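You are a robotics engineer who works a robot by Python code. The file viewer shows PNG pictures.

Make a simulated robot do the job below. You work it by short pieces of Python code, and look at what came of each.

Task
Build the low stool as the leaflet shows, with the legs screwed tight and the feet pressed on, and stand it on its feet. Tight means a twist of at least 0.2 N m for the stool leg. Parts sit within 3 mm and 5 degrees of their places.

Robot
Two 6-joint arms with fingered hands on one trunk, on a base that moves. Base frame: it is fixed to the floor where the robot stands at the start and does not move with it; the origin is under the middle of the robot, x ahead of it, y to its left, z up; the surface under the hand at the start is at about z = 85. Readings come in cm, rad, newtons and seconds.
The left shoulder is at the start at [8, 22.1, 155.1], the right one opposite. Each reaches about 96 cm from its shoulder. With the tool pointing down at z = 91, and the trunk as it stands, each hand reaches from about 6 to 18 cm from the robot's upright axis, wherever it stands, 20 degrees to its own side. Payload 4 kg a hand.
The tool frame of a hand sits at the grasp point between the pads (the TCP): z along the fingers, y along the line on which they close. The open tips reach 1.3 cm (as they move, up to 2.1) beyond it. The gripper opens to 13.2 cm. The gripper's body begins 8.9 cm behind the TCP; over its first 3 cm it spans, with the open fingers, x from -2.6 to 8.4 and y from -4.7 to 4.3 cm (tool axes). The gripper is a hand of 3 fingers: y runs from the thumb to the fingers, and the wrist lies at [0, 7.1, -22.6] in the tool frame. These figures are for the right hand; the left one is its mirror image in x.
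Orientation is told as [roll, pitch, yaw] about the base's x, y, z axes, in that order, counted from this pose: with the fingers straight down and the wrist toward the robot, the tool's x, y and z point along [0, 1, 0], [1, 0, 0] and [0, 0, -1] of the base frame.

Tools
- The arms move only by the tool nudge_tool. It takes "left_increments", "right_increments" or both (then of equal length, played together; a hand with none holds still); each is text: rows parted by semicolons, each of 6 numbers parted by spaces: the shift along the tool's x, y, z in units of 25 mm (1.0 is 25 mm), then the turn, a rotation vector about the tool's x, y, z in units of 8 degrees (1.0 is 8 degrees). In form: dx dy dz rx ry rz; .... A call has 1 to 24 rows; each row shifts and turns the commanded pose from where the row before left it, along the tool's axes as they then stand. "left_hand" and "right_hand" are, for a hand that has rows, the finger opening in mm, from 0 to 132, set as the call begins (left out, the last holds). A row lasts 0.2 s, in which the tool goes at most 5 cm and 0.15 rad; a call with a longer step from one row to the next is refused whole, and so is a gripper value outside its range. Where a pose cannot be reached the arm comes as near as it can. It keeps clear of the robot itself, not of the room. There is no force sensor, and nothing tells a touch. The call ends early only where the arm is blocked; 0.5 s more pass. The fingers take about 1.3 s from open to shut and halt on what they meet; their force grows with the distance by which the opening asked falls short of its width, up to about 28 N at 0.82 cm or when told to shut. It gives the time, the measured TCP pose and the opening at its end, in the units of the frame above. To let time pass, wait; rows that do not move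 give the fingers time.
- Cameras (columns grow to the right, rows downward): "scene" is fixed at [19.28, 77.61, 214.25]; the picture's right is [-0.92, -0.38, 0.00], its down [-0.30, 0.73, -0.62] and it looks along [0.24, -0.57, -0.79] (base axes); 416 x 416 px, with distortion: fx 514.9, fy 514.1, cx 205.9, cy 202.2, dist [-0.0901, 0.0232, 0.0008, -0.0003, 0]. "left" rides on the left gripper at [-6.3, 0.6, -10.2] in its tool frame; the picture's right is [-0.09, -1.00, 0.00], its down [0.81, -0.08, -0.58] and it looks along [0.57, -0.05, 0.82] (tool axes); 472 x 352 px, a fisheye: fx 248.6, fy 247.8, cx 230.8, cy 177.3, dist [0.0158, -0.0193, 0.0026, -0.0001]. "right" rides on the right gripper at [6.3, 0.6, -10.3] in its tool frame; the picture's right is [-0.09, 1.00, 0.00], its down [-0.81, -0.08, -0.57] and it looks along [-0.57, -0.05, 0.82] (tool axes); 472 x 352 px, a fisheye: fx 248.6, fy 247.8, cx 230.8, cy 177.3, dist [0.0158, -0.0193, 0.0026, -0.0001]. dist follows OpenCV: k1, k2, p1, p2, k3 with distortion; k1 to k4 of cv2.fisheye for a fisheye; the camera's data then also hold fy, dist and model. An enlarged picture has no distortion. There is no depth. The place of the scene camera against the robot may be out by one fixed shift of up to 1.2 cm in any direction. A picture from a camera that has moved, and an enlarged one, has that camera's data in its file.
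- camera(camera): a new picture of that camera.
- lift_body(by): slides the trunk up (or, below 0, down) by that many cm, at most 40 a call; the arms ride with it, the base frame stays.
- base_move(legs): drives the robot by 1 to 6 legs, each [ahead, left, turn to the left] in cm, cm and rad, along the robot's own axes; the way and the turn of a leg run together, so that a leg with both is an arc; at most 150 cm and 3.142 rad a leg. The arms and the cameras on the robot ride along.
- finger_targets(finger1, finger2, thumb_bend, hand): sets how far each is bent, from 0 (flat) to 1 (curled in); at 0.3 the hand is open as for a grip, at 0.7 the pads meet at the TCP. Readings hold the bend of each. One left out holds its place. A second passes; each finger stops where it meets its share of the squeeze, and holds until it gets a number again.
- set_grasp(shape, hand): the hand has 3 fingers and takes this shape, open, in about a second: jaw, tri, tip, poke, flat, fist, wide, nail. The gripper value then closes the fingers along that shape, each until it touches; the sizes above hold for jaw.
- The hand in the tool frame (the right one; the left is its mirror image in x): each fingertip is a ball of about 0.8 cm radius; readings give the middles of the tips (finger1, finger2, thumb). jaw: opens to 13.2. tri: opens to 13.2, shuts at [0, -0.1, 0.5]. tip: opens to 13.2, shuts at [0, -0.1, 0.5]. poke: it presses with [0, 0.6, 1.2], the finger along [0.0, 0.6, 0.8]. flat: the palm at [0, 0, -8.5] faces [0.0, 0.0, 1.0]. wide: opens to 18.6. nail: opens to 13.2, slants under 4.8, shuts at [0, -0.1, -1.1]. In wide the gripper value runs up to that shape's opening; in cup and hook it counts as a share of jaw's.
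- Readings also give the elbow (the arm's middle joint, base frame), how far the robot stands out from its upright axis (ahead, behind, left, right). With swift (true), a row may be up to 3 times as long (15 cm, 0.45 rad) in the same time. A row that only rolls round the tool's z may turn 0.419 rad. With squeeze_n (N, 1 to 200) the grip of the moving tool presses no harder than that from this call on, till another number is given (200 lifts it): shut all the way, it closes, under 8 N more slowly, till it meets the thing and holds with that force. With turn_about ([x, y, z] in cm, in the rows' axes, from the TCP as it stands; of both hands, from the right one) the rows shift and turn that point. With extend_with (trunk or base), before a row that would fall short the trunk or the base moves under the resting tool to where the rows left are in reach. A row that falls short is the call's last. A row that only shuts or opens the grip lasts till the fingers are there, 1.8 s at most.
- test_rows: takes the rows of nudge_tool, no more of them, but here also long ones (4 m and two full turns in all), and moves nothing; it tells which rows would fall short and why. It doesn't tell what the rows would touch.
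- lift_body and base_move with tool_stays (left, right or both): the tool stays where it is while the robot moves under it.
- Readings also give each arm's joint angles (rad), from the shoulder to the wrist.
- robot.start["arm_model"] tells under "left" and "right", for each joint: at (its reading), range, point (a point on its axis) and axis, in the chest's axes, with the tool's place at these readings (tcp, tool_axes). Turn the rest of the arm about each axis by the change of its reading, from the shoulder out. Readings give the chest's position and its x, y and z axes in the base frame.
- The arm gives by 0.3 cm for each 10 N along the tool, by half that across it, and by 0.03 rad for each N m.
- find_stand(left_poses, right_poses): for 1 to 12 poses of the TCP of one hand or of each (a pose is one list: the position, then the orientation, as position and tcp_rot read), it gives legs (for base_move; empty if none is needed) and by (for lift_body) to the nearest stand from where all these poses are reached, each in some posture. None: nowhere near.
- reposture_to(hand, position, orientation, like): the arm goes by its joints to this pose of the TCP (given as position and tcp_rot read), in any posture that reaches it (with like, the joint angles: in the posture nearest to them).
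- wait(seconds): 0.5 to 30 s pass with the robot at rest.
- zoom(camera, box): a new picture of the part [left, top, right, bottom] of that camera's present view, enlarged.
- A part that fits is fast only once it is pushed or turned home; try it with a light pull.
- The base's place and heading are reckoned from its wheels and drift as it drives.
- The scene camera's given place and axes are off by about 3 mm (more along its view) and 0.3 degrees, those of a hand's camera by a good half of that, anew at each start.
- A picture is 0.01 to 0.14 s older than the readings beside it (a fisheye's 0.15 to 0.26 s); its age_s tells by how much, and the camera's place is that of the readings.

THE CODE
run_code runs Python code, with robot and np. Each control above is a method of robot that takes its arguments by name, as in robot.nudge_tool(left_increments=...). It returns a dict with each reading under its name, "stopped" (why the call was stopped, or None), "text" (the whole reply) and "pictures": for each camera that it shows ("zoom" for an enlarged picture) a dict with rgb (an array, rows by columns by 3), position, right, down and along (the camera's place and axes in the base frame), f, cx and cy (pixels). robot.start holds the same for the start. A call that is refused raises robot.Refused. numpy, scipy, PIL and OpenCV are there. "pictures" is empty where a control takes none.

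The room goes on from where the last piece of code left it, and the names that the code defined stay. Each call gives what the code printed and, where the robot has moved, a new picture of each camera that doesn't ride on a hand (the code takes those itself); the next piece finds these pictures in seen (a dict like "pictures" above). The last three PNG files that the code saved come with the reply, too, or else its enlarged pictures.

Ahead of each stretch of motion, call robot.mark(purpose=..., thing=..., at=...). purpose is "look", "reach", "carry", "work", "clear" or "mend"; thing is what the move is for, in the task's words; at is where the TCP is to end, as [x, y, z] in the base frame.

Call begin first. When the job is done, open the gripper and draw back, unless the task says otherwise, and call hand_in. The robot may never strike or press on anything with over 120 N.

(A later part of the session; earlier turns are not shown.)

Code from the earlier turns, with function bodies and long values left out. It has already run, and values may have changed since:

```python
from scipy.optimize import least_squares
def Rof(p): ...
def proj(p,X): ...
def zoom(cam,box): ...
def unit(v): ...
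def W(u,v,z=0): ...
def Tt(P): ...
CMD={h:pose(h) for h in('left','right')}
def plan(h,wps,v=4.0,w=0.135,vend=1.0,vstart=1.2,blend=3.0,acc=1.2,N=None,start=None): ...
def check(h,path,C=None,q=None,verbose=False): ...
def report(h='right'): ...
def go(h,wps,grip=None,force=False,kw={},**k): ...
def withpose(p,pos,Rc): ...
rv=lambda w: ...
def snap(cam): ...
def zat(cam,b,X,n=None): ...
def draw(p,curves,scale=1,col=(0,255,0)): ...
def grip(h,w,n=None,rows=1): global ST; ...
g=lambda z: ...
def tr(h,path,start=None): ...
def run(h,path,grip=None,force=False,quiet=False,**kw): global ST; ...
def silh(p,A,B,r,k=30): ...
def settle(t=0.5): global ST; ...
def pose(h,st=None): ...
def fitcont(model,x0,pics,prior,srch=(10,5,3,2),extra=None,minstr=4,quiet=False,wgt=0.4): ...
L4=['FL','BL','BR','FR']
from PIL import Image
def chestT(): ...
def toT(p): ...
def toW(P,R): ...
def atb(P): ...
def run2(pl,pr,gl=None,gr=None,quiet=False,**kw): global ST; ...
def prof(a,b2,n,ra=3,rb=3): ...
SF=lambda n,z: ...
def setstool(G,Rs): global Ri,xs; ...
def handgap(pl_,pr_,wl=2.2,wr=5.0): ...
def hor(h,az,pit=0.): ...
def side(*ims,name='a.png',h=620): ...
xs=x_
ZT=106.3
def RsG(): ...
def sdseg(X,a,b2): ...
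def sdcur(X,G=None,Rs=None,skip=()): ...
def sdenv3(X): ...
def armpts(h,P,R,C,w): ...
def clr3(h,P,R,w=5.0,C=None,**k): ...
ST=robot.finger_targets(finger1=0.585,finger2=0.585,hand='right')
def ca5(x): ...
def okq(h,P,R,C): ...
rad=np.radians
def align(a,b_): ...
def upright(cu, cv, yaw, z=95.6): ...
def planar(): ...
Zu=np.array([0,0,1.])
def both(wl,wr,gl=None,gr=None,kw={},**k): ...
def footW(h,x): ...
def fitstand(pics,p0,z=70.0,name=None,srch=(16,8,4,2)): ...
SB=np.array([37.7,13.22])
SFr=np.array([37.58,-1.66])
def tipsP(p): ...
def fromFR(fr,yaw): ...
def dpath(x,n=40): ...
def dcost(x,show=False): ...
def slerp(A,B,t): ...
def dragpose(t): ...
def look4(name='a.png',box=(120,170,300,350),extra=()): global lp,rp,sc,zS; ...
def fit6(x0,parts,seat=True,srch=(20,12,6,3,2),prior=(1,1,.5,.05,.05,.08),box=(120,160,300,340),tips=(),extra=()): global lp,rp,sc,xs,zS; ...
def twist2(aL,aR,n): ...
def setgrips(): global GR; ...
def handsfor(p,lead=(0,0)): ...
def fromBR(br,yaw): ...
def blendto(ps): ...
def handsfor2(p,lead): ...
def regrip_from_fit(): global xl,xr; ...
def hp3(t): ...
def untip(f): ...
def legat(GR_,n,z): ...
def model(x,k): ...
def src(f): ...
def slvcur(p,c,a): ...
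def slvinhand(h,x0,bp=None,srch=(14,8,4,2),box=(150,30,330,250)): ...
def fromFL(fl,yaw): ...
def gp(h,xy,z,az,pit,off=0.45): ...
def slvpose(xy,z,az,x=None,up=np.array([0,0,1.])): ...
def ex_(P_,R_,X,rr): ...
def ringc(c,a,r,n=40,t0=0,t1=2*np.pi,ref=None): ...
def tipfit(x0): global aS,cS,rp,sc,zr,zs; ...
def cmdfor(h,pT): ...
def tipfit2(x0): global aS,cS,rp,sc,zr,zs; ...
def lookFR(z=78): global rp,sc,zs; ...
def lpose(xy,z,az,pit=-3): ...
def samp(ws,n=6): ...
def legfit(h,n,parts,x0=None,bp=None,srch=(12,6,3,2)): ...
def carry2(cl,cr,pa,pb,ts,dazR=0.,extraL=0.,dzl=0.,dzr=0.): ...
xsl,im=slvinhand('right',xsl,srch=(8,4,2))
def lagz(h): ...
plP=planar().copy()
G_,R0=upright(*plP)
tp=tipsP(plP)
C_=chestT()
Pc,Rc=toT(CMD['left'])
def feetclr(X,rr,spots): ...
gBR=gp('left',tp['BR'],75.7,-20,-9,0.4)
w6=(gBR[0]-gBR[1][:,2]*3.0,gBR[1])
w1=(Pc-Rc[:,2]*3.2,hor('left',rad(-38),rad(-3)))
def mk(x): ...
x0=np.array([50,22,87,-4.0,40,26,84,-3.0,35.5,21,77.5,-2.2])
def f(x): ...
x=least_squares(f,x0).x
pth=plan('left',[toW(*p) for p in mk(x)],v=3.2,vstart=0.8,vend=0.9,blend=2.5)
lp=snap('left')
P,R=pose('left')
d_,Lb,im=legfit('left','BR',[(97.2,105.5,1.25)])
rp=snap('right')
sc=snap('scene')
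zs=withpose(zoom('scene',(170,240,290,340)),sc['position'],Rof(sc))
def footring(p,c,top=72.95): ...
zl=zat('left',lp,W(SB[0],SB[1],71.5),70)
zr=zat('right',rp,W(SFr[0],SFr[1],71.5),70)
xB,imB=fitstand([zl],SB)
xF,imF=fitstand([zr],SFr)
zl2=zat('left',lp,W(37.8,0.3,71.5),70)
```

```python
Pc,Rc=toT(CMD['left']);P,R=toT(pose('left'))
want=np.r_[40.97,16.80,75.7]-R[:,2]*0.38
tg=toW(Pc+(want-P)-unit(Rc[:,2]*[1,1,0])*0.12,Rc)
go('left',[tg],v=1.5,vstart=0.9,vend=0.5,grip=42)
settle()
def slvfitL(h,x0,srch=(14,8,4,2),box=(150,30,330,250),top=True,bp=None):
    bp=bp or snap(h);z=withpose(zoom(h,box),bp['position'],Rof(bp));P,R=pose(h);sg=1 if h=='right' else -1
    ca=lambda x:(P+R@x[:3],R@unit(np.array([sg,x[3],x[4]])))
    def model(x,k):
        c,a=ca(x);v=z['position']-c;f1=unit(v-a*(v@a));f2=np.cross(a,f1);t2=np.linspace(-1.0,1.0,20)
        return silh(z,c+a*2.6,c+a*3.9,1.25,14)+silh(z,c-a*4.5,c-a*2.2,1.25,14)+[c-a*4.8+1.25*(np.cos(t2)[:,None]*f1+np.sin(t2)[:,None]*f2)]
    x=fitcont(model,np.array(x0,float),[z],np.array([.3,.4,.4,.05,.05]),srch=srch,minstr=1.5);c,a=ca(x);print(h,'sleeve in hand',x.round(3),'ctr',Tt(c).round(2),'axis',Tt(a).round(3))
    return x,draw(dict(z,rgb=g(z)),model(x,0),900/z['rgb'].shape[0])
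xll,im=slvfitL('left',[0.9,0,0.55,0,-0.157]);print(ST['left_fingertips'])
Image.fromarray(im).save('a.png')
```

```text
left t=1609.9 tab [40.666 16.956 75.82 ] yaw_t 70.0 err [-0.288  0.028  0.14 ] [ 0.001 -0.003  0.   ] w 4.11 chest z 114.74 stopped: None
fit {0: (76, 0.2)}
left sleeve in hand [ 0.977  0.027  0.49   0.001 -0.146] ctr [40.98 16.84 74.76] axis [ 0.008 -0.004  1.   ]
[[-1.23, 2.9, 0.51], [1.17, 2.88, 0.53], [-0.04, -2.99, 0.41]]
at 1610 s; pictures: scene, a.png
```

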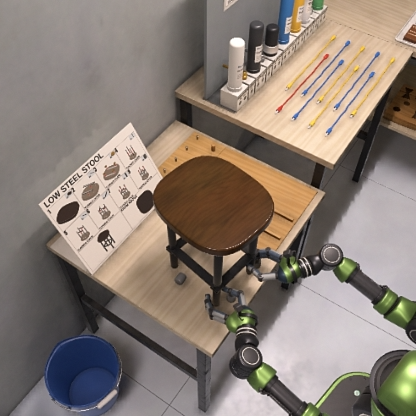

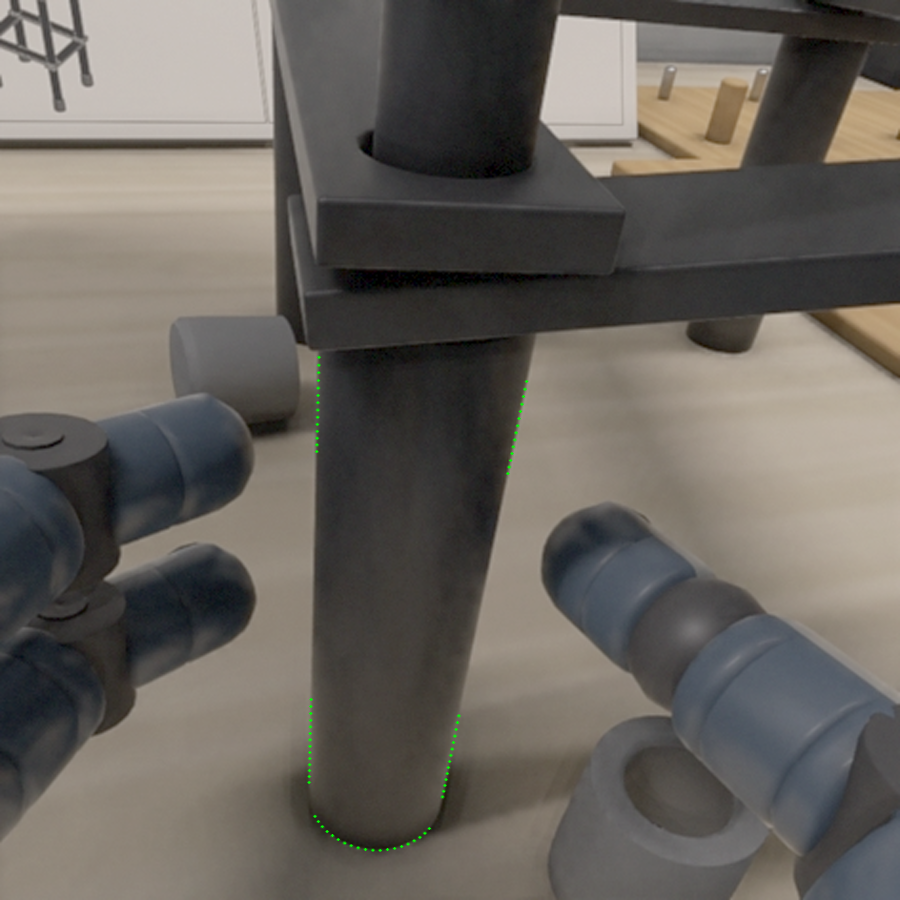

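```python
grip('left',0,n=200);settle()
xll,im=slvfitL('left',xll,srch=(6,3,2))
robot.mark(purpose='work',thing='sleeve',at=atb(CMD['left'][0]+[0,0,1.8]))
cl,cr=toT(CMD['left']),toT(CMD['right'])
ts=(0.15,0.4,0.65,0.87,1)
run2([toW(cl[0]+[0,0,1.85*t],cl[1]) for t in ts],[toW(cr[0]+[0,0,0.35*t],cr[1]) for t in ts]);settle()
report('left');report('right');print(ST['left_width'],ST['right_width'])
xll,im=slvfitL('left',xll,srch=(6,3,2));xsl,im2=slvfitL('right',xsl,srch=(6,3,2))
lp=snap('left');rp=snap('right');side(g(lp),g(rp),name='a.png',h=680)
```

```text
left t=1611.9 tab [40.551 16.883 75.87 ] yaw_t 70.0 err [-0.403 -0.046  0.19 ] [ 0.001 -0.004  0.   ] w 2.1 chest z 114.74 stopped: None
[[-1.17, 1.72, 0.46], [1.23, 1.69, 0.47], [0.0, -1.75, 0.27]] [0.65, 0.65, 0.64]
fit {0: (76, 0.04)}
left sleeve in hand [ 1.028  0.067  0.43   0.006 -0.154] ctr [40.83 16.86 74.79] axis [0.002 0.003 1.   ]
left t=1614.0 tab [40.639 16.866 77.45 ] yaw_t 70.0 err [-0.315 -0.063 -0.08 ] [0.001 0.006 0.   ] w 2.1 chest z 114.74 stopped: None
right t=1614.0 tab [37.536  1.933 77.33 ] yaw_t -75.1 err [ 0.364 -0.082 -0.128] [ 0.004  0.007 -0.002] w 2.0 chest z 114.74 stopped: None
left t=1614.5 tab [40.646 16.878 77.47 ] yaw_t 70.0 err [-0.308 -0.05  -0.06 ] [0.001 0.006 0.   ] w 2.1 chest z 114.74 stopped: None
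right t=1614.5 tab [37.536  1.933 77.34 ] yaw_t -75.1 err [ 0.364 -0.082 -0.118] [ 0.004  0.007 -0.002] w 2.0 chest z 114.74 stopped: None
2.1 2.0
fit {0: (75, 0.12)}
left sleeve in hand [ 1.052  0.071  0.392  0.002 -0.162] ctr [40.87 16.87 76.37] axis [0.003 0.002 1.   ]
fit {0: (76, 0.18)}
right sleeve in hand [-0.726  0.119  0.58  -0.015 -0.168] ctr [38.    1.94 76.53] axis [0.003 0.01  1.   ]
at 1614 s; pictures: scene, a.png
```

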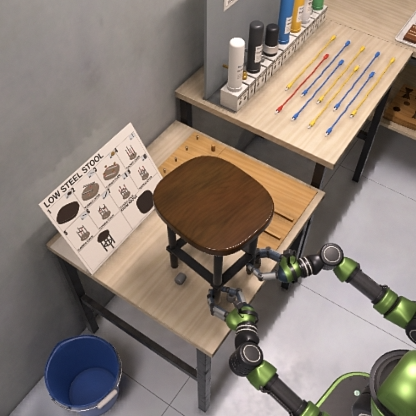

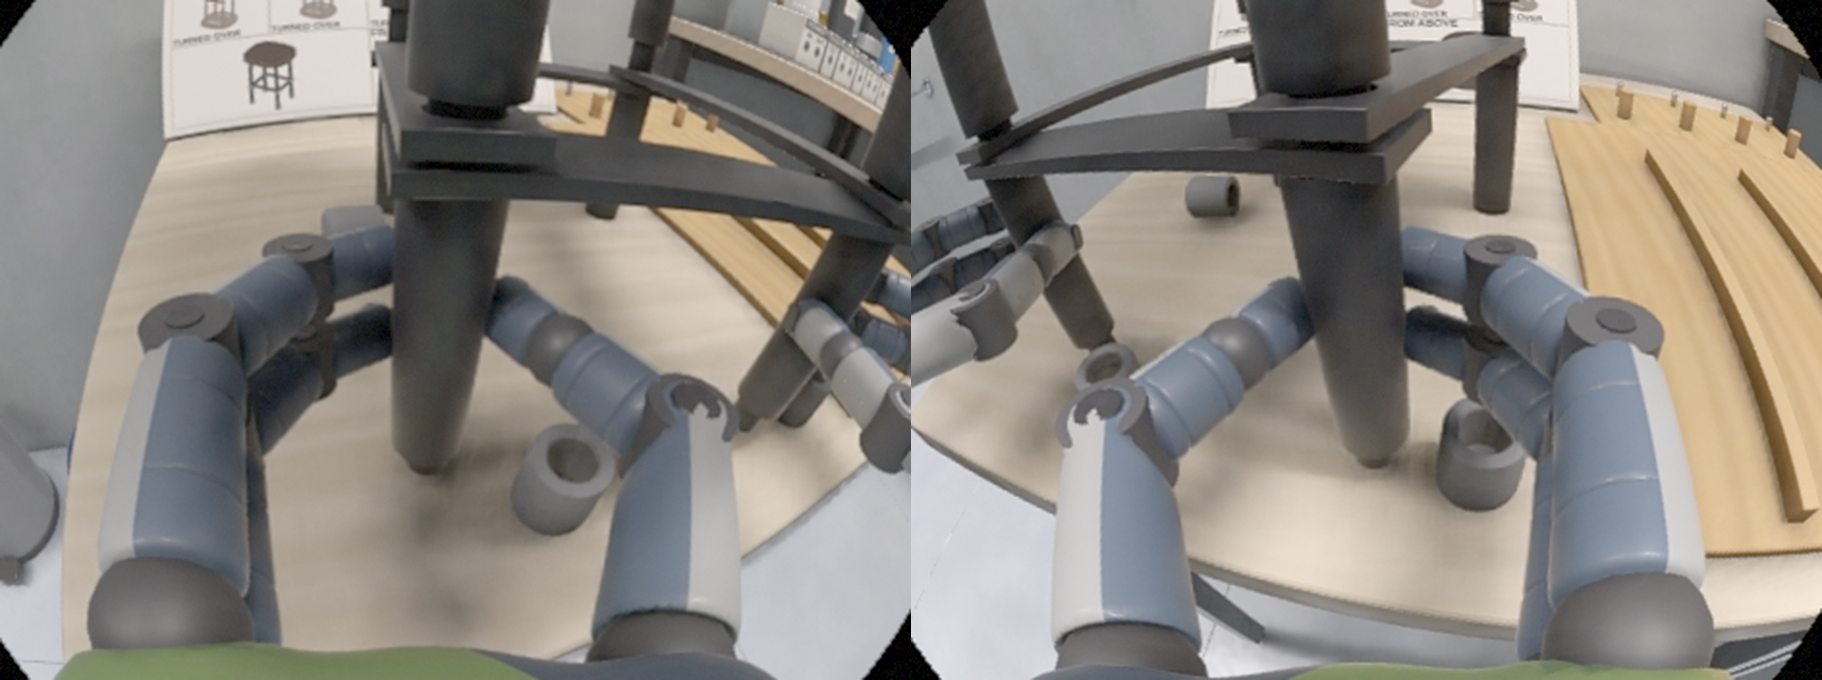

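```python
def stoolpose(fl,yaw,th):
    G,Rs=upright(*fromFL(fl,yaw));ex=np.array([np.cos(yaw),np.sin(yaw),0]);ey=np.array([-np.sin(yaw),np.cos(yaw),0])
    piv=np.r_[fl,70]+0.6*ex;Q=rv(ey*th);return piv+Q@(G-piv),Q@Rs
def follow(c,xin,S0,S1,dz=0.,daz=None):
    """hand command c (table frame) rides with the stool from S0 to S1; daz: own turn about the leg instead of the stool's"""
    Q=S1[1]@S0[1].T;ctr=c[0]+c[1]@xin[:3];ctr1=S1[0]+Q@(ctr-S0[0]);
    if daz is not None:
        up=-S1[1][:,2];Qa=align(-S0[1][:,2],up);Q=rv(up*daz)@Qa
    R1=Q@c[1];return toW(ctr1-R1@xin[:3]+[0,0,dz],R1)
fl0=np.array([56.50,-1.65]);yaw0=np.arctan2(38.0-40.87,16.87-1.98);print(np.degrees(yaw0),tipsP(fromFL(fl0,yaw0)))
TH=rad(10.4)
S0=stoolpose(fl0,yaw0,0);S1=stoolpose(fl0,yaw0,TH);print({n:(S1[0]+S1[1]@SF(n,ZT)).round(2) for n in L4})
cl,cr=toT(CMD['left']),toT(CMD['right'])
ts=prof(0,1,8,3,3)
L_=[follow(cl,xll,S0,stoolpose(fl0,yaw0,TH*t),0.55*min(1,(i+1)/2)) for i,t in enumerate(ts)]
R_=[follow(cr,xsl,S0,stoolpose(fl0,yaw0,TH*t),0.45*min(1,(i+1)/2)) for i,t in enumerate(ts)]
print(check('left',L_),check('right',R_))
robot.mark(purpose='carry',thing='stool',at=atb(R_[-1][0]+W(-0.5,-3.7,-2.3)))
run2(L_,R_);settle();report('left');report('right');print(ST['left_width'],ST['right_width'])
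xll,im=slvfitL('left',xll,srch=(8,4,2));xsl,im2=slvfitL('right',xsl,srch=(8,4,2))
setstool(*S1)
PARTS5={'scene':[('FR',80,92.5,1.24),('BR',80,92.5,1.24),('BL',84,92.5,1.24),('BL',98,105,1.25)],'right':[('FL',98,105,1.25),('BR',90,93,1.24)],'left':[('FL',99,105,1.25),('FR',90,93,1.24)]}
fit6(xs,PARTS5,srch=(14,8,5,3,2),box=(120,130,300,310),tips=[('FL',70.1),('BL',70.1)])
```

```text
-10.909787389748326 {'FL': array([56.5 , -1.65]), 'BL': array([59.356, 13.127]), 'BR': array([40.725, 16.704]), 'FR': array([37.907,  1.964])}
{'FL': array([56.51, -1.65, 70.11]), 'BL': array([59.37, 13.12, 70.11]), 'BR': array([41.04, 16.64, 73.53]), 'FR': array([38.22,  1.9 , 73.53])}
(0.568, 0.08, array([ 0.036,  0.021,  0.   ,  1.997,  1.042, -1.144,  0.885])) (0.653, 0.07, array([-0.089,  0.078,  0.   ,  1.913,  1.168, -1.219,  0.819]))
left t=1616.4 tab [42.313 16.569 81.56 ] yaw_t 70.1 err [-0.28  -0.059  0.102] [-0.     0.007 -0.001] w 2.1 chest z 114.56 stopped: None
right t=1616.4 tab [39.244  1.698 81.23 ] yaw_t -75.5 err [ 0.408 -0.012 -0.213] [ 0.005  0.002 -0.002] w 1.99 chest z 114.56 stopped: None
left t=1617.1 tab [42.319 16.581 81.58 ] yaw_t 70.1 err [-0.273 -0.046  0.122] [-0.     0.007 -0.001] w 2.1 chest z 114.55 stopped: None
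right t=1617.1 tab [39.25  1.71 81.25] yaw_t -75.5 err [ 0.415 -0.    -0.193] [ 0.005  0.002 -0.002] w 1.99 chest z 114.55 stopped: None
2.1 1.99
fit {0: (73, 0.22)}
left sleeve in hand [ 1.156  0.049  0.419  0.008 -0.156] ctr [42.33 16.59 80.35] axis [ 0.189 -0.028  0.982]
fit {0: (76, 0.23)}
right sleeve in hand [-0.873  0.125  0.649 -0.008 -0.163] ctr [39.58  1.76 80.21] axis [ 0.181 -0.031  0.983]
fit {0: (301, 0.26), 1: (50, 0.23), 2: (21, 0.75)}
planar [53.88  6.78] yaw -11.4 tilt 11.3 {'FL': [56.6, -1.55, 70.14], 'BL': [59.54, 13.21, 70.07], 'BR': [41.29, 16.84, 73.78], 'FR': [38.39, 2.11, 73.84]}
left BR in tool [0.   0.15 0.47] [ 0.989 -0.003  0.149]
right FR in tool [0.   0.01 0.6 ] [-0.989  0.002  0.151]
at 1617 s; pictures: scene, b.png, a.png
```

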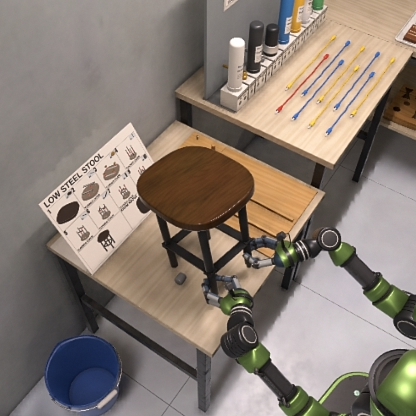

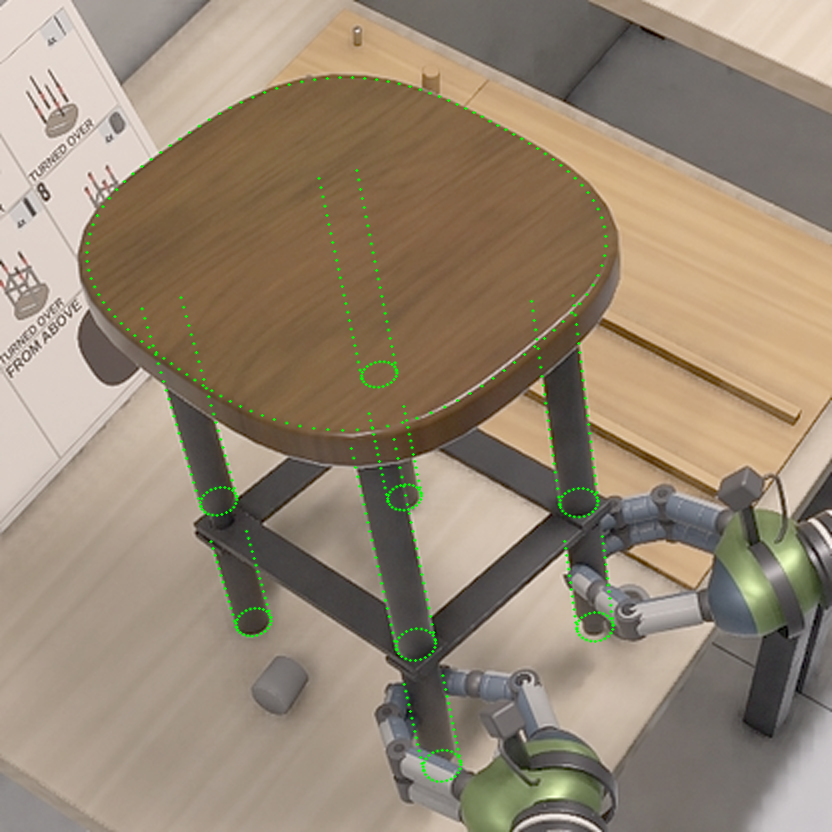

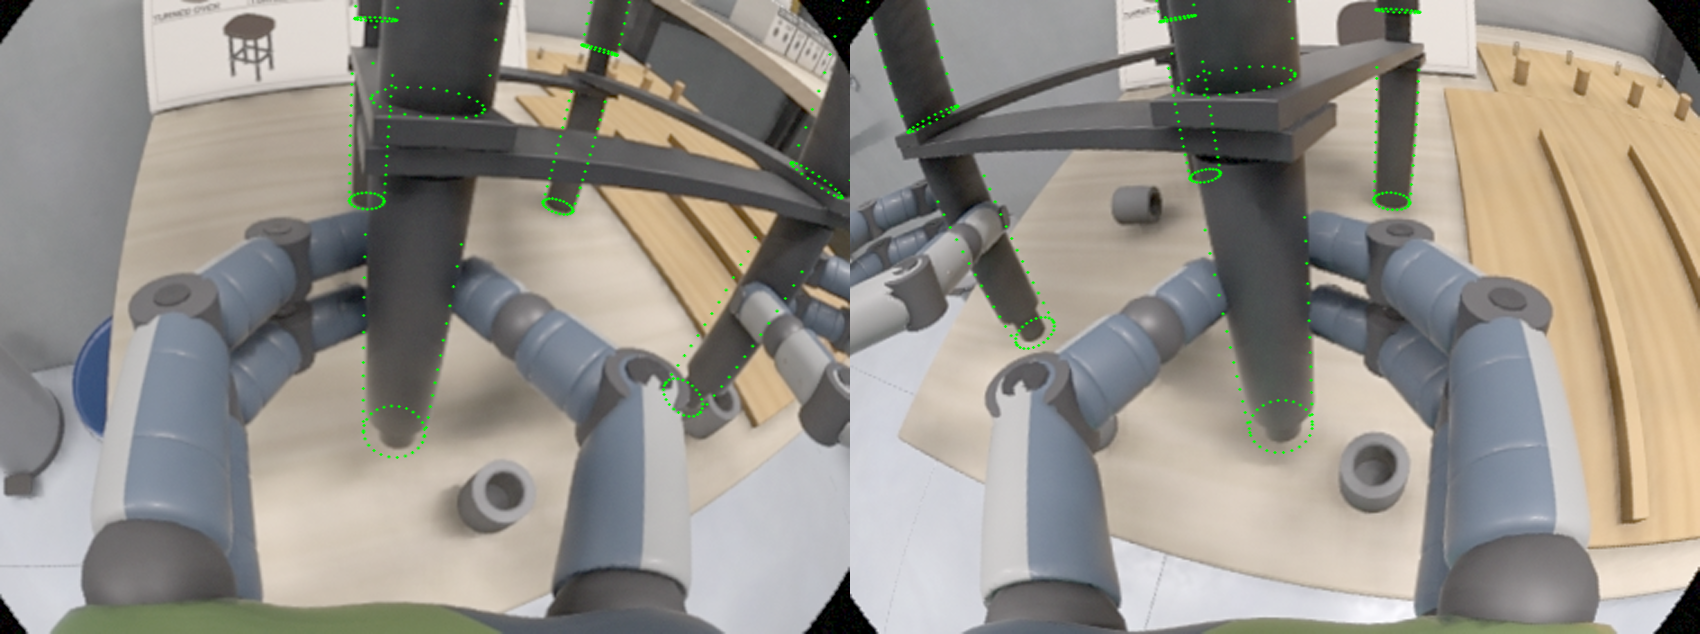

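```python
def tipfoot(h,xin,f0,n,fitfoot=True,dtip=6.6,size=84,srch=(14,8,4,3)):
    bp=snap(h);P,R=pose(h);sg=1 if h=='right' else -1;c=P+R@xin[:3];a=R@unit(np.array([sg,xin[3],xin[4]]));Rs,G=RsG();al=-Rs[:,2]
    T0=c-a*dtip;F0_=W(f0[0],f0[1],71.8);uv=(proj(bp,T0)+proj(bp,F0_))/2;sz=max(size,np.abs(proj(bp,T0)-proj(bp,F0_)).max()+56)
    z=withpose(zoom(h,(uv[0]-sz/2,uv[1]-sz/2,uv[0]+sz/2,uv[1]+sz/2)),bp['position'],Rof(bp))
    def mt(x,k):
        T=T0+W(*x);return silh(z,T+0.25*al,T+0.55*al,0.79,5)+[ringc(T+0.2*al,al,0.79,16,-1.2,1.2,z['position'])]
    xt_=fitcont(mt,np.zeros(3),[z],np.array([.07,.07,.15]),srch=(8,5,3),minstr=1.5,quiet=True);T=Tt(T0+W(*xt_))
    def mf(x,k):
        C0=W(x[0],x[1],72.95+x[2]);cs=[ringc(C0,Zu,1.40,40,-2.0,2.0,z['position']),ringc(C0-2.78*Zu,Zu,1.53,20,-1.0,1.0,z['position'])]+silh(z,C0-0.3*Zu,C0-2.5*Zu,1.465,10)
        return cs
    xf=fitcont(mf,np.r_[f0[:2],0.],[z],np.array([.4,.4,.05]),srch=srch,minstr=1.5,quiet=True) if fitfoot else np.r_[f0[:2],0]
    print(h,n,'tip',T.round(2),'(sleeve-based',Tt(T0).round(2),') foot',xf.round(2),'foot-tip',(xf[:2]-T[:2]).round(2))
    return T,xf,draw(dict(z,rgb=g(z)),mt(xt_,0)+mf(xf,0),800/z['rgb'].shape[0])
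TB,xB,i1=tipfoot('left',xll,xB,'BR');TF,xF,i2=tipfoot('right',xsl,xF,'FR')
side(i1,i2,name='a.png',h=800)
```

```text
left BR tip [41.02 16.75 73.82] (sleeve-based [41.08 16.77 73.87] ) foot [37.6  12.98  0.  ] foot-tip [-3.43 -3.76]
right FR tip [38.32  1.98 73.64] (sleeve-based [38.39  1.96 73.72] ) foot [37.55 -1.81 -0.01] foot-tip [-0.77 -3.79]
at 1617 s; pictures: a.png
```

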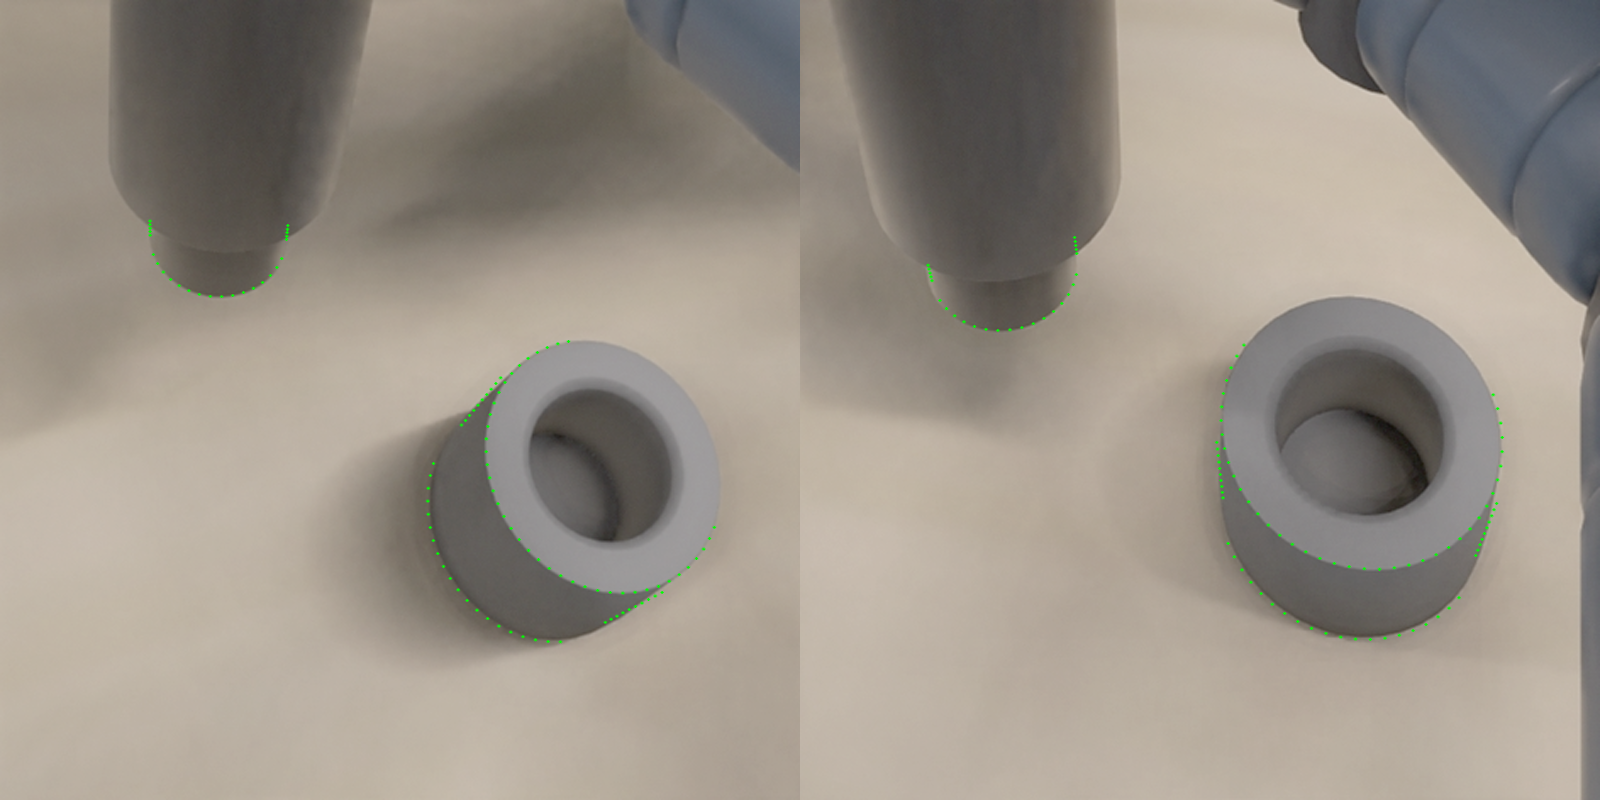

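```python
def swing(TB,TF,gB,gF,n,dzl=0.,dzr=0.,keep=0.6,ra=3,rb=3):
    cl,cr=toT(CMD['left']),toT(CMD['right'])
    m0=(TB[:2]+TF[:2])/2;m1=(np.array(gB[:2])+gF[:2])/2;d0=TB[:2]-TF[:2];d1=np.array(gB[:2])-gF[:2];da=np.arctan2(d1[1],d1[0])-np.arctan2(d0[1],d0[0])
    Rs,G=RsG();S0=(G,Rs);L_=[];R_=[];fl=(G+Rs@SF('FL',ZT))[:2];fl1=m1+rv([0,0,da])[:2,:2]@(fl-m0)
    for t in prof(0,1,n,ra,rb):
        Q=rv([0,0,da*t]);S=(np.r_[fl+(fl1-fl)*t,0]+Q@(G-np.r_[fl,0]),Q@Rs)
        L_.append(follow(cl,xll,S0,S,dzl*t,da*t*keep));R_.append(follow(cr,xsl,S0,S,dzr*t,da*t*keep))
    print('turn %.2f'%np.degrees(da),'FL slides',(fl1-fl).round(2));return L_,R_,S
L_,R_,S2=swing(TB,TF,xB,xF,9,dzl=-0.15)
print(check('left',L_),check('right',R_))
run2(L_,R_);settle();report('left');report('right');print(ST['left_width'],ST['right_width'])
setstool(*S2)
xll,im=slvfitL('left',xll,srch=(8,4,2));xsl,im2=slvfitL('right',xsl,srch=(8,4,2))
TB,xB,i1=tipfoot('left',xll,xB,'BR',srch=(8,4,3));TF,xF,i2=tipfoot('right',xsl,xF,'FR',srch=(8,4,3))
side(i1,i2,name='a.png',h=800)
```

```text
turn 10.20 FL slides [-0.43 -0.61]
(0.464, 0.03, array([-0.141, -0.076,  0.   ,  2.101,  0.833, -0.932,  1.069])) (0.571, 0.03, array([ 0.046,  0.121,  0.   ,  1.874,  1.277, -1.437,  0.74 ]))
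left t=1619.3 tab [38.939 13.353 81.6  ] yaw_t 76.7 err [-0.212  0.068  0.29 ] [0.002 0.006 0.003] w 2.1 chest z 114.55 stopped: None
right t=1619.3 tab [38.733 -1.906 81.24 ] yaw_t -69.1 err [ 0.618  0.138 -0.201] [ 0.001  0.005 -0.001] w 1.97 chest z 114.55 stopped: None
left t=1619.9 tab [38.915 13.325 81.6  ] yaw_t 76.7 err [-0.236  0.04   0.29 ] [0.001 0.005 0.002] w 2.1 chest z 114.55 stopped: None
right t=1619.9 tab [38.719 -1.931 81.24 ] yaw_t -69.1 err [ 0.605  0.113 -0.201] [ 0.001  0.005 -0.001] w 1.97 chest z 114.55 stopped: None
2.1 1.97
fit {0: (75, 0.21)}
left sleeve in hand [ 1.272  0.049  0.529  0.009 -0.163] ctr [38.99 13.3  80.22] axis [0.183 0.008 0.983]
fit {0: (75, 0.03)}
right sleeve in hand [-0.818  0.132  0.655 -0.005 -0.163] ctr [39.06 -1.87 80.24] axis [0.188 0.003 0.982]
left BR tip [37.72 13.23 73.68] (sleeve-based [37.78 13.24 73.74] ) foot [37.67 12.99  0.  ] foot-tip [-0.05 -0.25]
right FR tip [37.81 -1.95 73.7 ] (sleeve-based [37.82 -1.89 73.76] ) foot [37.63 -1.81 -0.01] foot-tip [-0.18  0.14]
at 1620 s; pictures: scene, a.png
```

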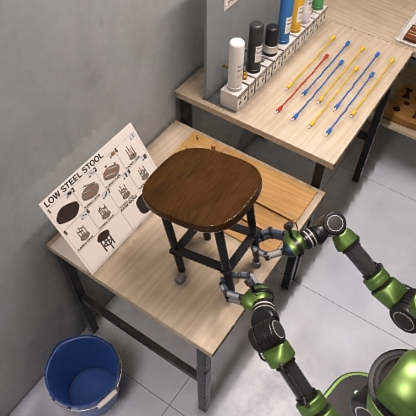

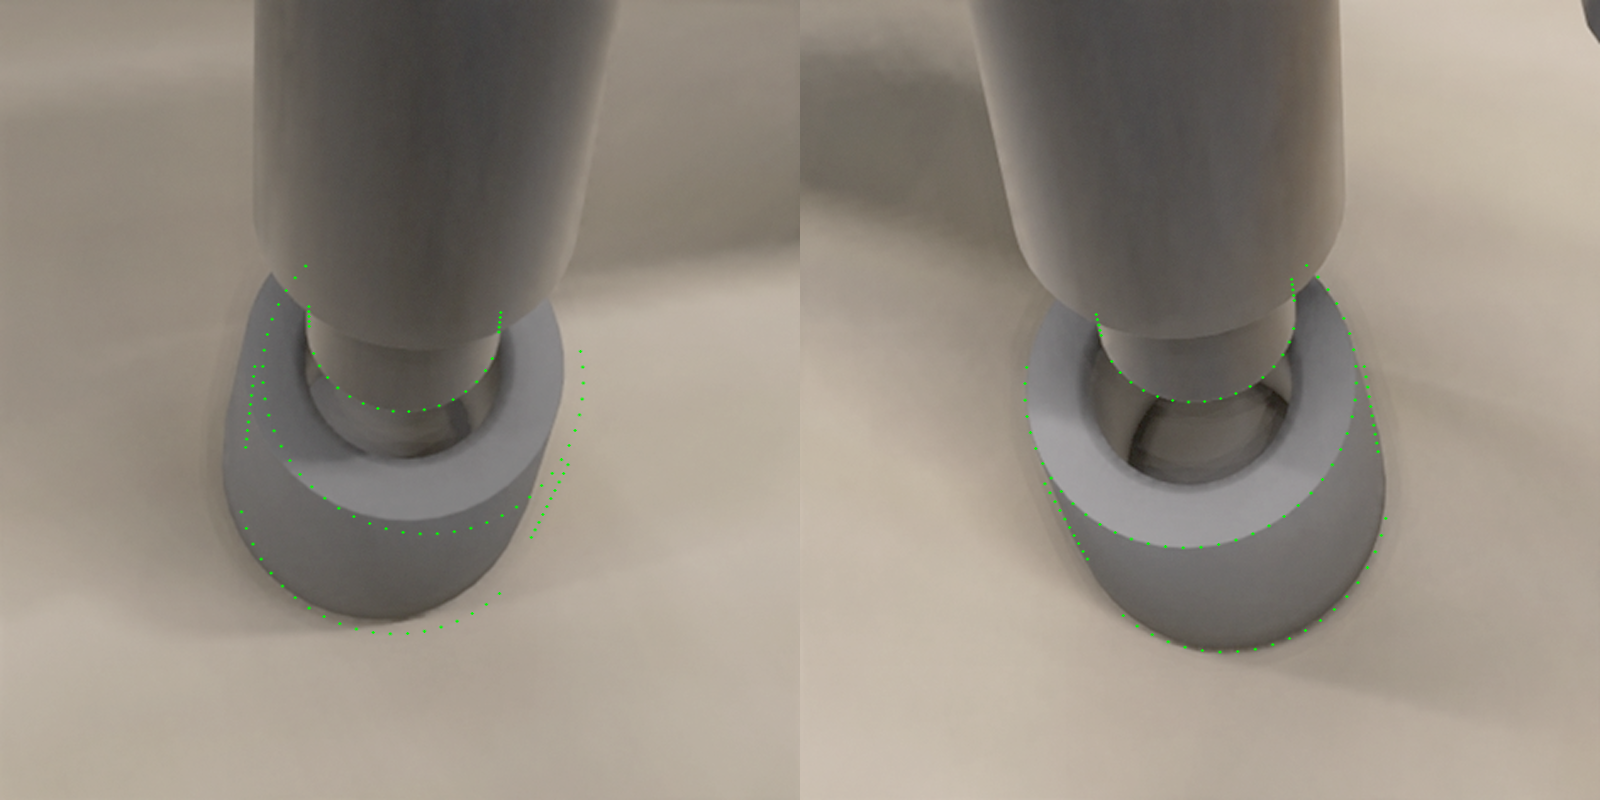

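```python
TB,xB,i1=tipfoot('left',xll,xB+[0.1,0.18,0],'BR',srch=(16,8,4,3));TF,xF,i2=tipfoot('right',xsl,xF,'FR',srch=(8,4,3))
fit6(xs,PARTS5,srch=(14,8,5,3,2),box=(120,130,300,310),tips=[('FL',70.1),('BL',70.1)])
side(i1,i2,name='a.png',h=800)
```

```text
left BR tip [37.71 13.23 73.68] (sleeve-based [37.78 13.24 73.74] ) foot [37.81 13.12  0.  ] foot-tip [ 0.09 -0.1 ]
right FR tip [37.81 -1.95 73.7 ] (sleeve-based [37.82 -1.89 73.76] ) foot [37.63 -1.81 -0.01] foot-tip [-0.18  0.14]
fit {0: (299, 0.25), 1: (49, 0.06), 2: (27, 0.51)}
planar [51.95  5.88] yaw 0.2 tilt 10.8 {'FL': [56.52, -1.69, 70.12], 'BL': [56.44, 13.36, 70.08], 'BR': [37.8, 13.24, 73.63], 'FR': [37.91, -1.77, 73.66]}
left BR in tool [0.   0.04 0.4 ] [ 0.988 -0.005  0.156]
right FR in tool [0.   0.05 0.66] [-0.987  0.006  0.161]
at 1620 s; pictures: b.png, a.png
```

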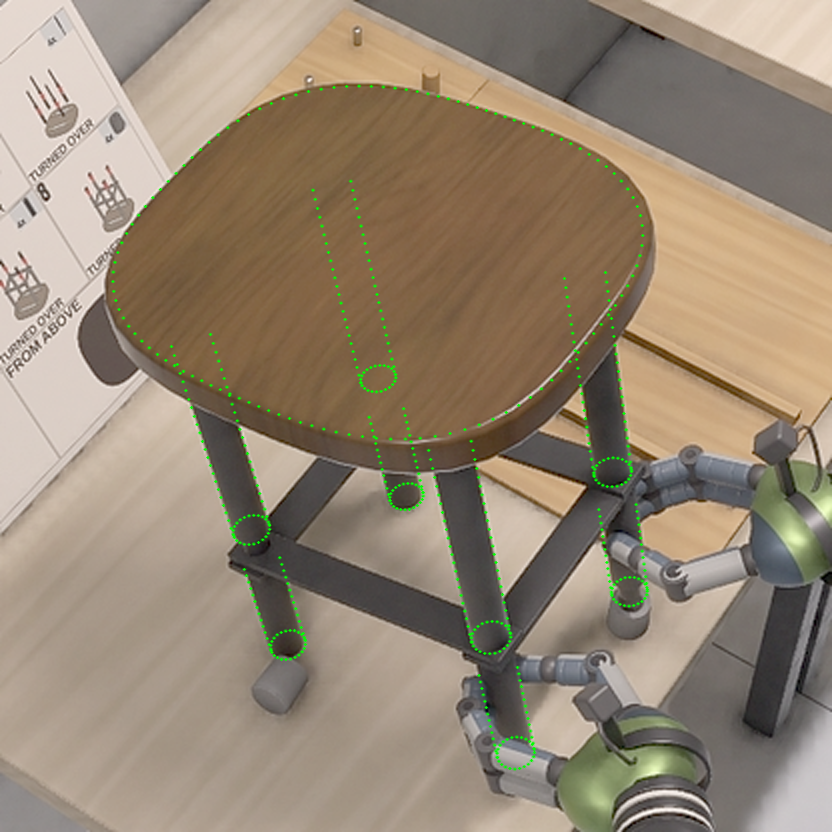

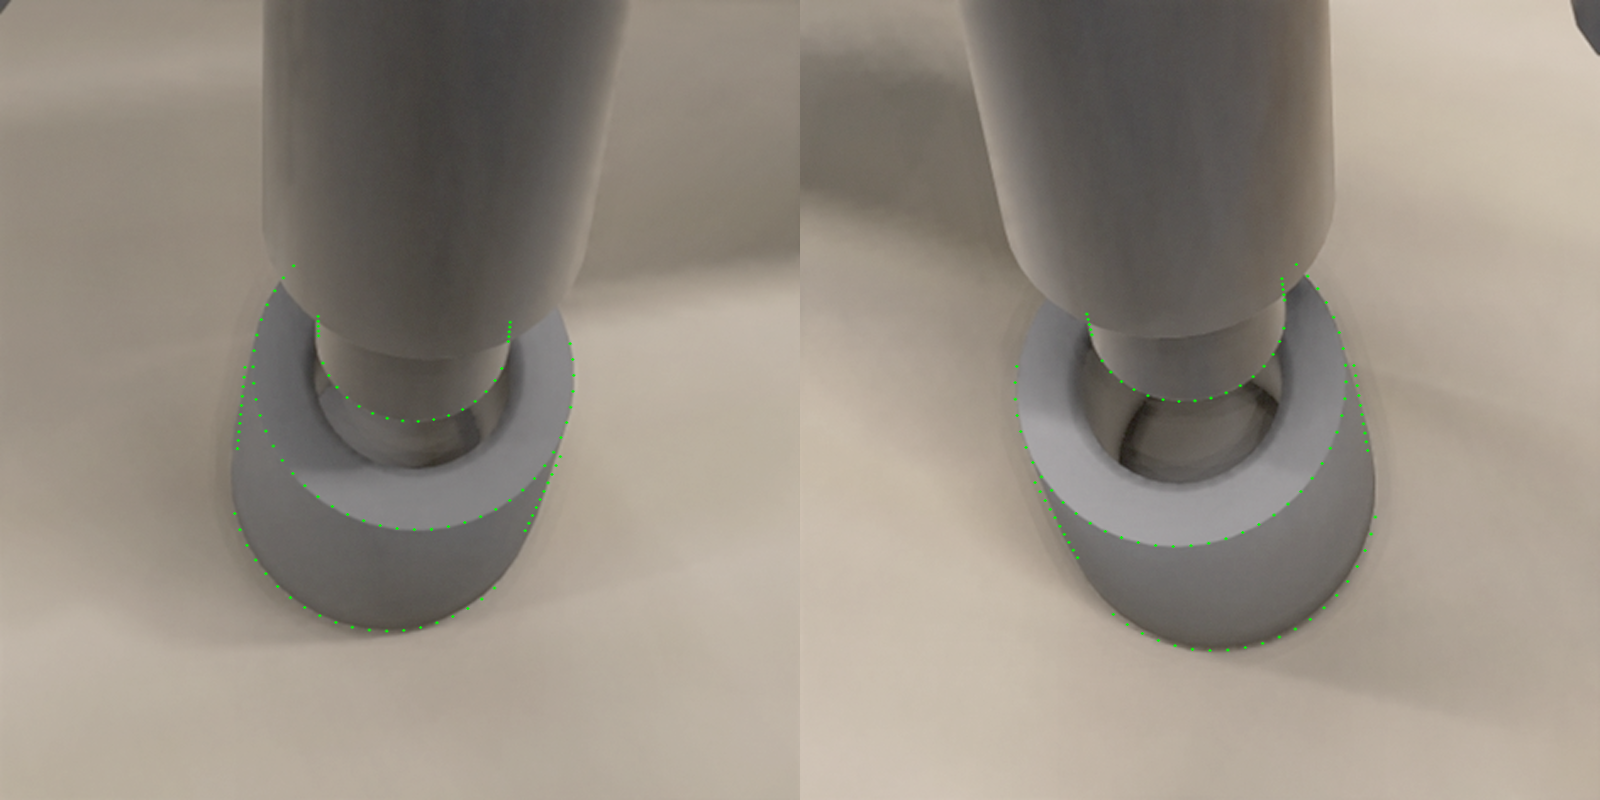

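```python
flN=np.array([56.50,-1.72]);yawN=rad(0.2);TH0=rad(10.8)
S0=stoolpose(flN,yawN,TH0);cl,cr=toT(CMD['left']),toT(CMD['right'])
def thfor(z): return np.arcsin((z-70)/19.54)
ts=np.array([0.15,0.35,0.5,0.62,0.74,0.87,1.0])
L_=[];R_=[]
for t in ts:
    S=stoolpose(flN,yawN,TH0+(thfor(72.3)-TH0)*t);a=follow(cl,xll,S0,S);L_.append((a[0]+W(0.2*min(1,t*2.5),0,0),a[1]));R_.append(follow(cr,xsl,S0,S))
run2(L_,R_);settle();report('left');report('right');print(ST['left_width'],ST['right_width'])
setstool(*S)
xll,im=slvfitL('left',xll,srch=(8,4,2));xsl,im2=slvfitL('right',xsl,srch=(8,4,2))
def footviews(name='a.png'):
    global lp,rp,sc
    lp=snap('left');rp=snap('right');sc=snap('scene')
    ims=[g(zat('left',lp,W(xB[0],xB[1],72.3),84)),g(zat('right',rp,W(xF[0],xF[1],72.3),84)),g(zat('scene',sc,W(xF[0],xF[1],72.5),40)),g(zat('left',lp,W(xF[0],xF[1],72.5),70))]
    side(*ims,name=name,h=500)
footviews()
```

```text
left t=1621.8 tab [38.196 13.299 80.08 ] yaw_t 76.5 err [-0.392  0.002  0.058] [0.001 0.009 0.002] w 2.09 chest z 114.55 stopped: None
right t=1621.8 tab [37.78  -1.956 79.74 ] yaw_t -68.9 err [ 0.413  0.073 -0.334] [ 0.002  0.009 -0.001] w 1.97 chest z 114.55 stopped: None
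left t=1622.5 tab [38.197 13.258 80.09 ] yaw_t 76.5 err [-0.39  -0.039  0.068] [-0.001  0.009  0.002] w 2.09 chest z 114.55 stopped: None
right t=1622.5 tab [37.78  -1.956 79.75 ] yaw_t -68.9 err [ 0.413  0.073 -0.324] [ 0.002  0.009 -0.001] w 1.97 chest z 114.55 stopped: None
2.09 1.97
fit {0: (74, 0.19)}
left sleeve in hand [ 1.353 -0.015  0.527  0.011 -0.17 ] ctr [38.32 13.17 78.65] axis [0.111 0.013 0.994]
fit {0: (76, 0.23)}
right sleeve in hand [-0.814  0.131  0.661 -0.004 -0.166] ctr [38.2  -1.89 78.78] axis [ 0.12  -0.     0.993]
at 1623 s; pictures: scene, a.png
```

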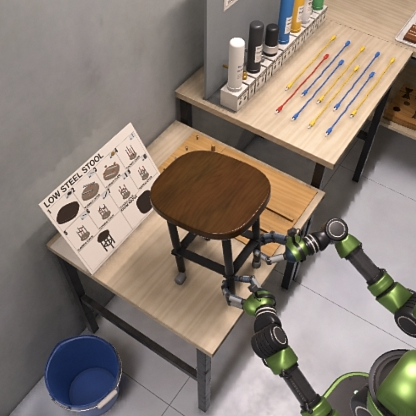

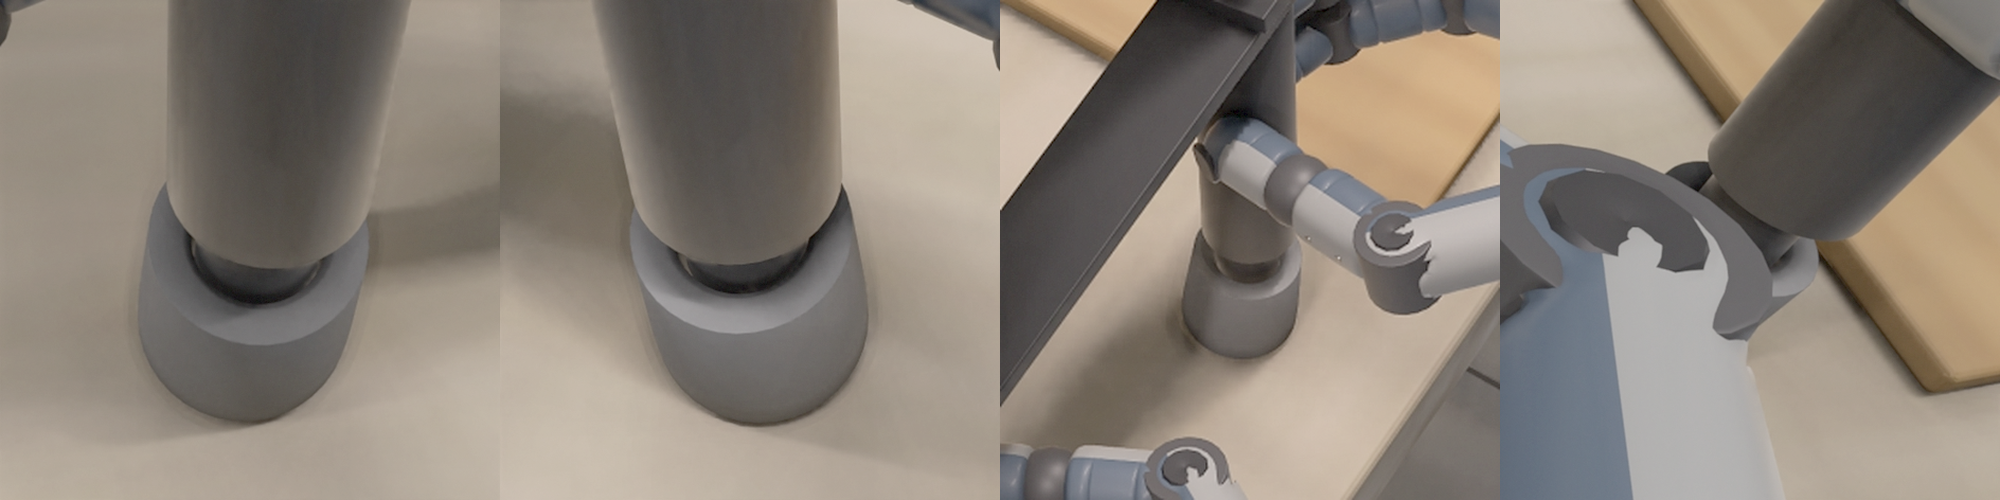

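```python
S0=stoolpose(flN,yawN,thfor(72.2));cl,cr=toT(CMD['left']),toT(CMD['right'])
ts=np.array([0.2,0.45,0.7,0.88,1.0]);L_=[];R_=[]
for t in ts:
    S=stoolpose(flN,yawN,thfor(72.2-0.95*t));L_.append(follow(cl,xll,S0,S,-0.1*t));R_.append(follow(cr,xsl,S0,S,-0.25*t))
run2(L_,R_);settle();report('left');report('right');print(ST['left_width'],ST['right_width'])
setstool(*S)
xll,im=slvfitL('left',xll,srch=(8,4,2));xsl,im2=slvfitL('right',xsl,srch=(8,4,2))
footviews('c.png')
fit6(xs,PARTS5,srch=(8,5,3,2),box=(120,140,300,320),tips=[('FL',70.1),('BL',70.1)])
```

```text
left t=1624.1 tab [37.746 13.234 79.04 ] yaw_t 76.6 err [-0.362 -0.076  0.03 ] [-0.002  0.006  0.004] w 2.1 chest z 114.65 stopped: None
right t=1624.1 tab [37.311 -1.912 78.64 ] yaw_t -68.8 err [ 0.4    0.103 -0.208] [ 0.001  0.002 -0.001] w 1.97 chest z 114.65 stopped: None
left t=1624.6 tab [37.746 13.234 79.04 ] yaw_t 76.6 err [-0.362 -0.076  0.03 ] [-0.002  0.006  0.004] w 2.1 chest z 114.65 stopped: None
right t=1624.6 tab [37.301 -1.915 78.63 ] yaw_t -68.8 err [ 0.39   0.1   -0.218] [ 0.001  0.002 -0.001] w 1.97 chest z 114.65 stopped: None
2.1 1.97
fit {0: (76, 0.03)}
left sleeve in hand [ 1.339 -0.019  0.503  0.009 -0.17 ] ctr [37.93 13.15 77.62] axis [0.059 0.011 0.998]
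fit {0: (76, 0.23)}
right sleeve in hand [-0.89   0.128  0.649 -0.006 -0.163] ctr [37.74 -1.85 77.61] axis [0.067 0.004 0.998]
fit {0: (289, 0.3), 1: (48, 0.2), 2: (22, 0.47)}
planar [48.4   5.91] yaw 0.2 tilt 3.3 {'FL': [56.44, -1.67, 70.13], 'BL': [56.38, 13.38, 70.08], 'BR': [37.44, 13.28, 71.16], 'FR': [37.54, -1.73, 71.2]}
left BR in tool [0.   0.1  0.12] [ 0.986 -0.001  0.167]
right FR in tool [0.   0.04 0.7 ] [-0.985  0.009  0.17 ]
at 1625 s; pictures: scene, c.png, b.png, a.png
```

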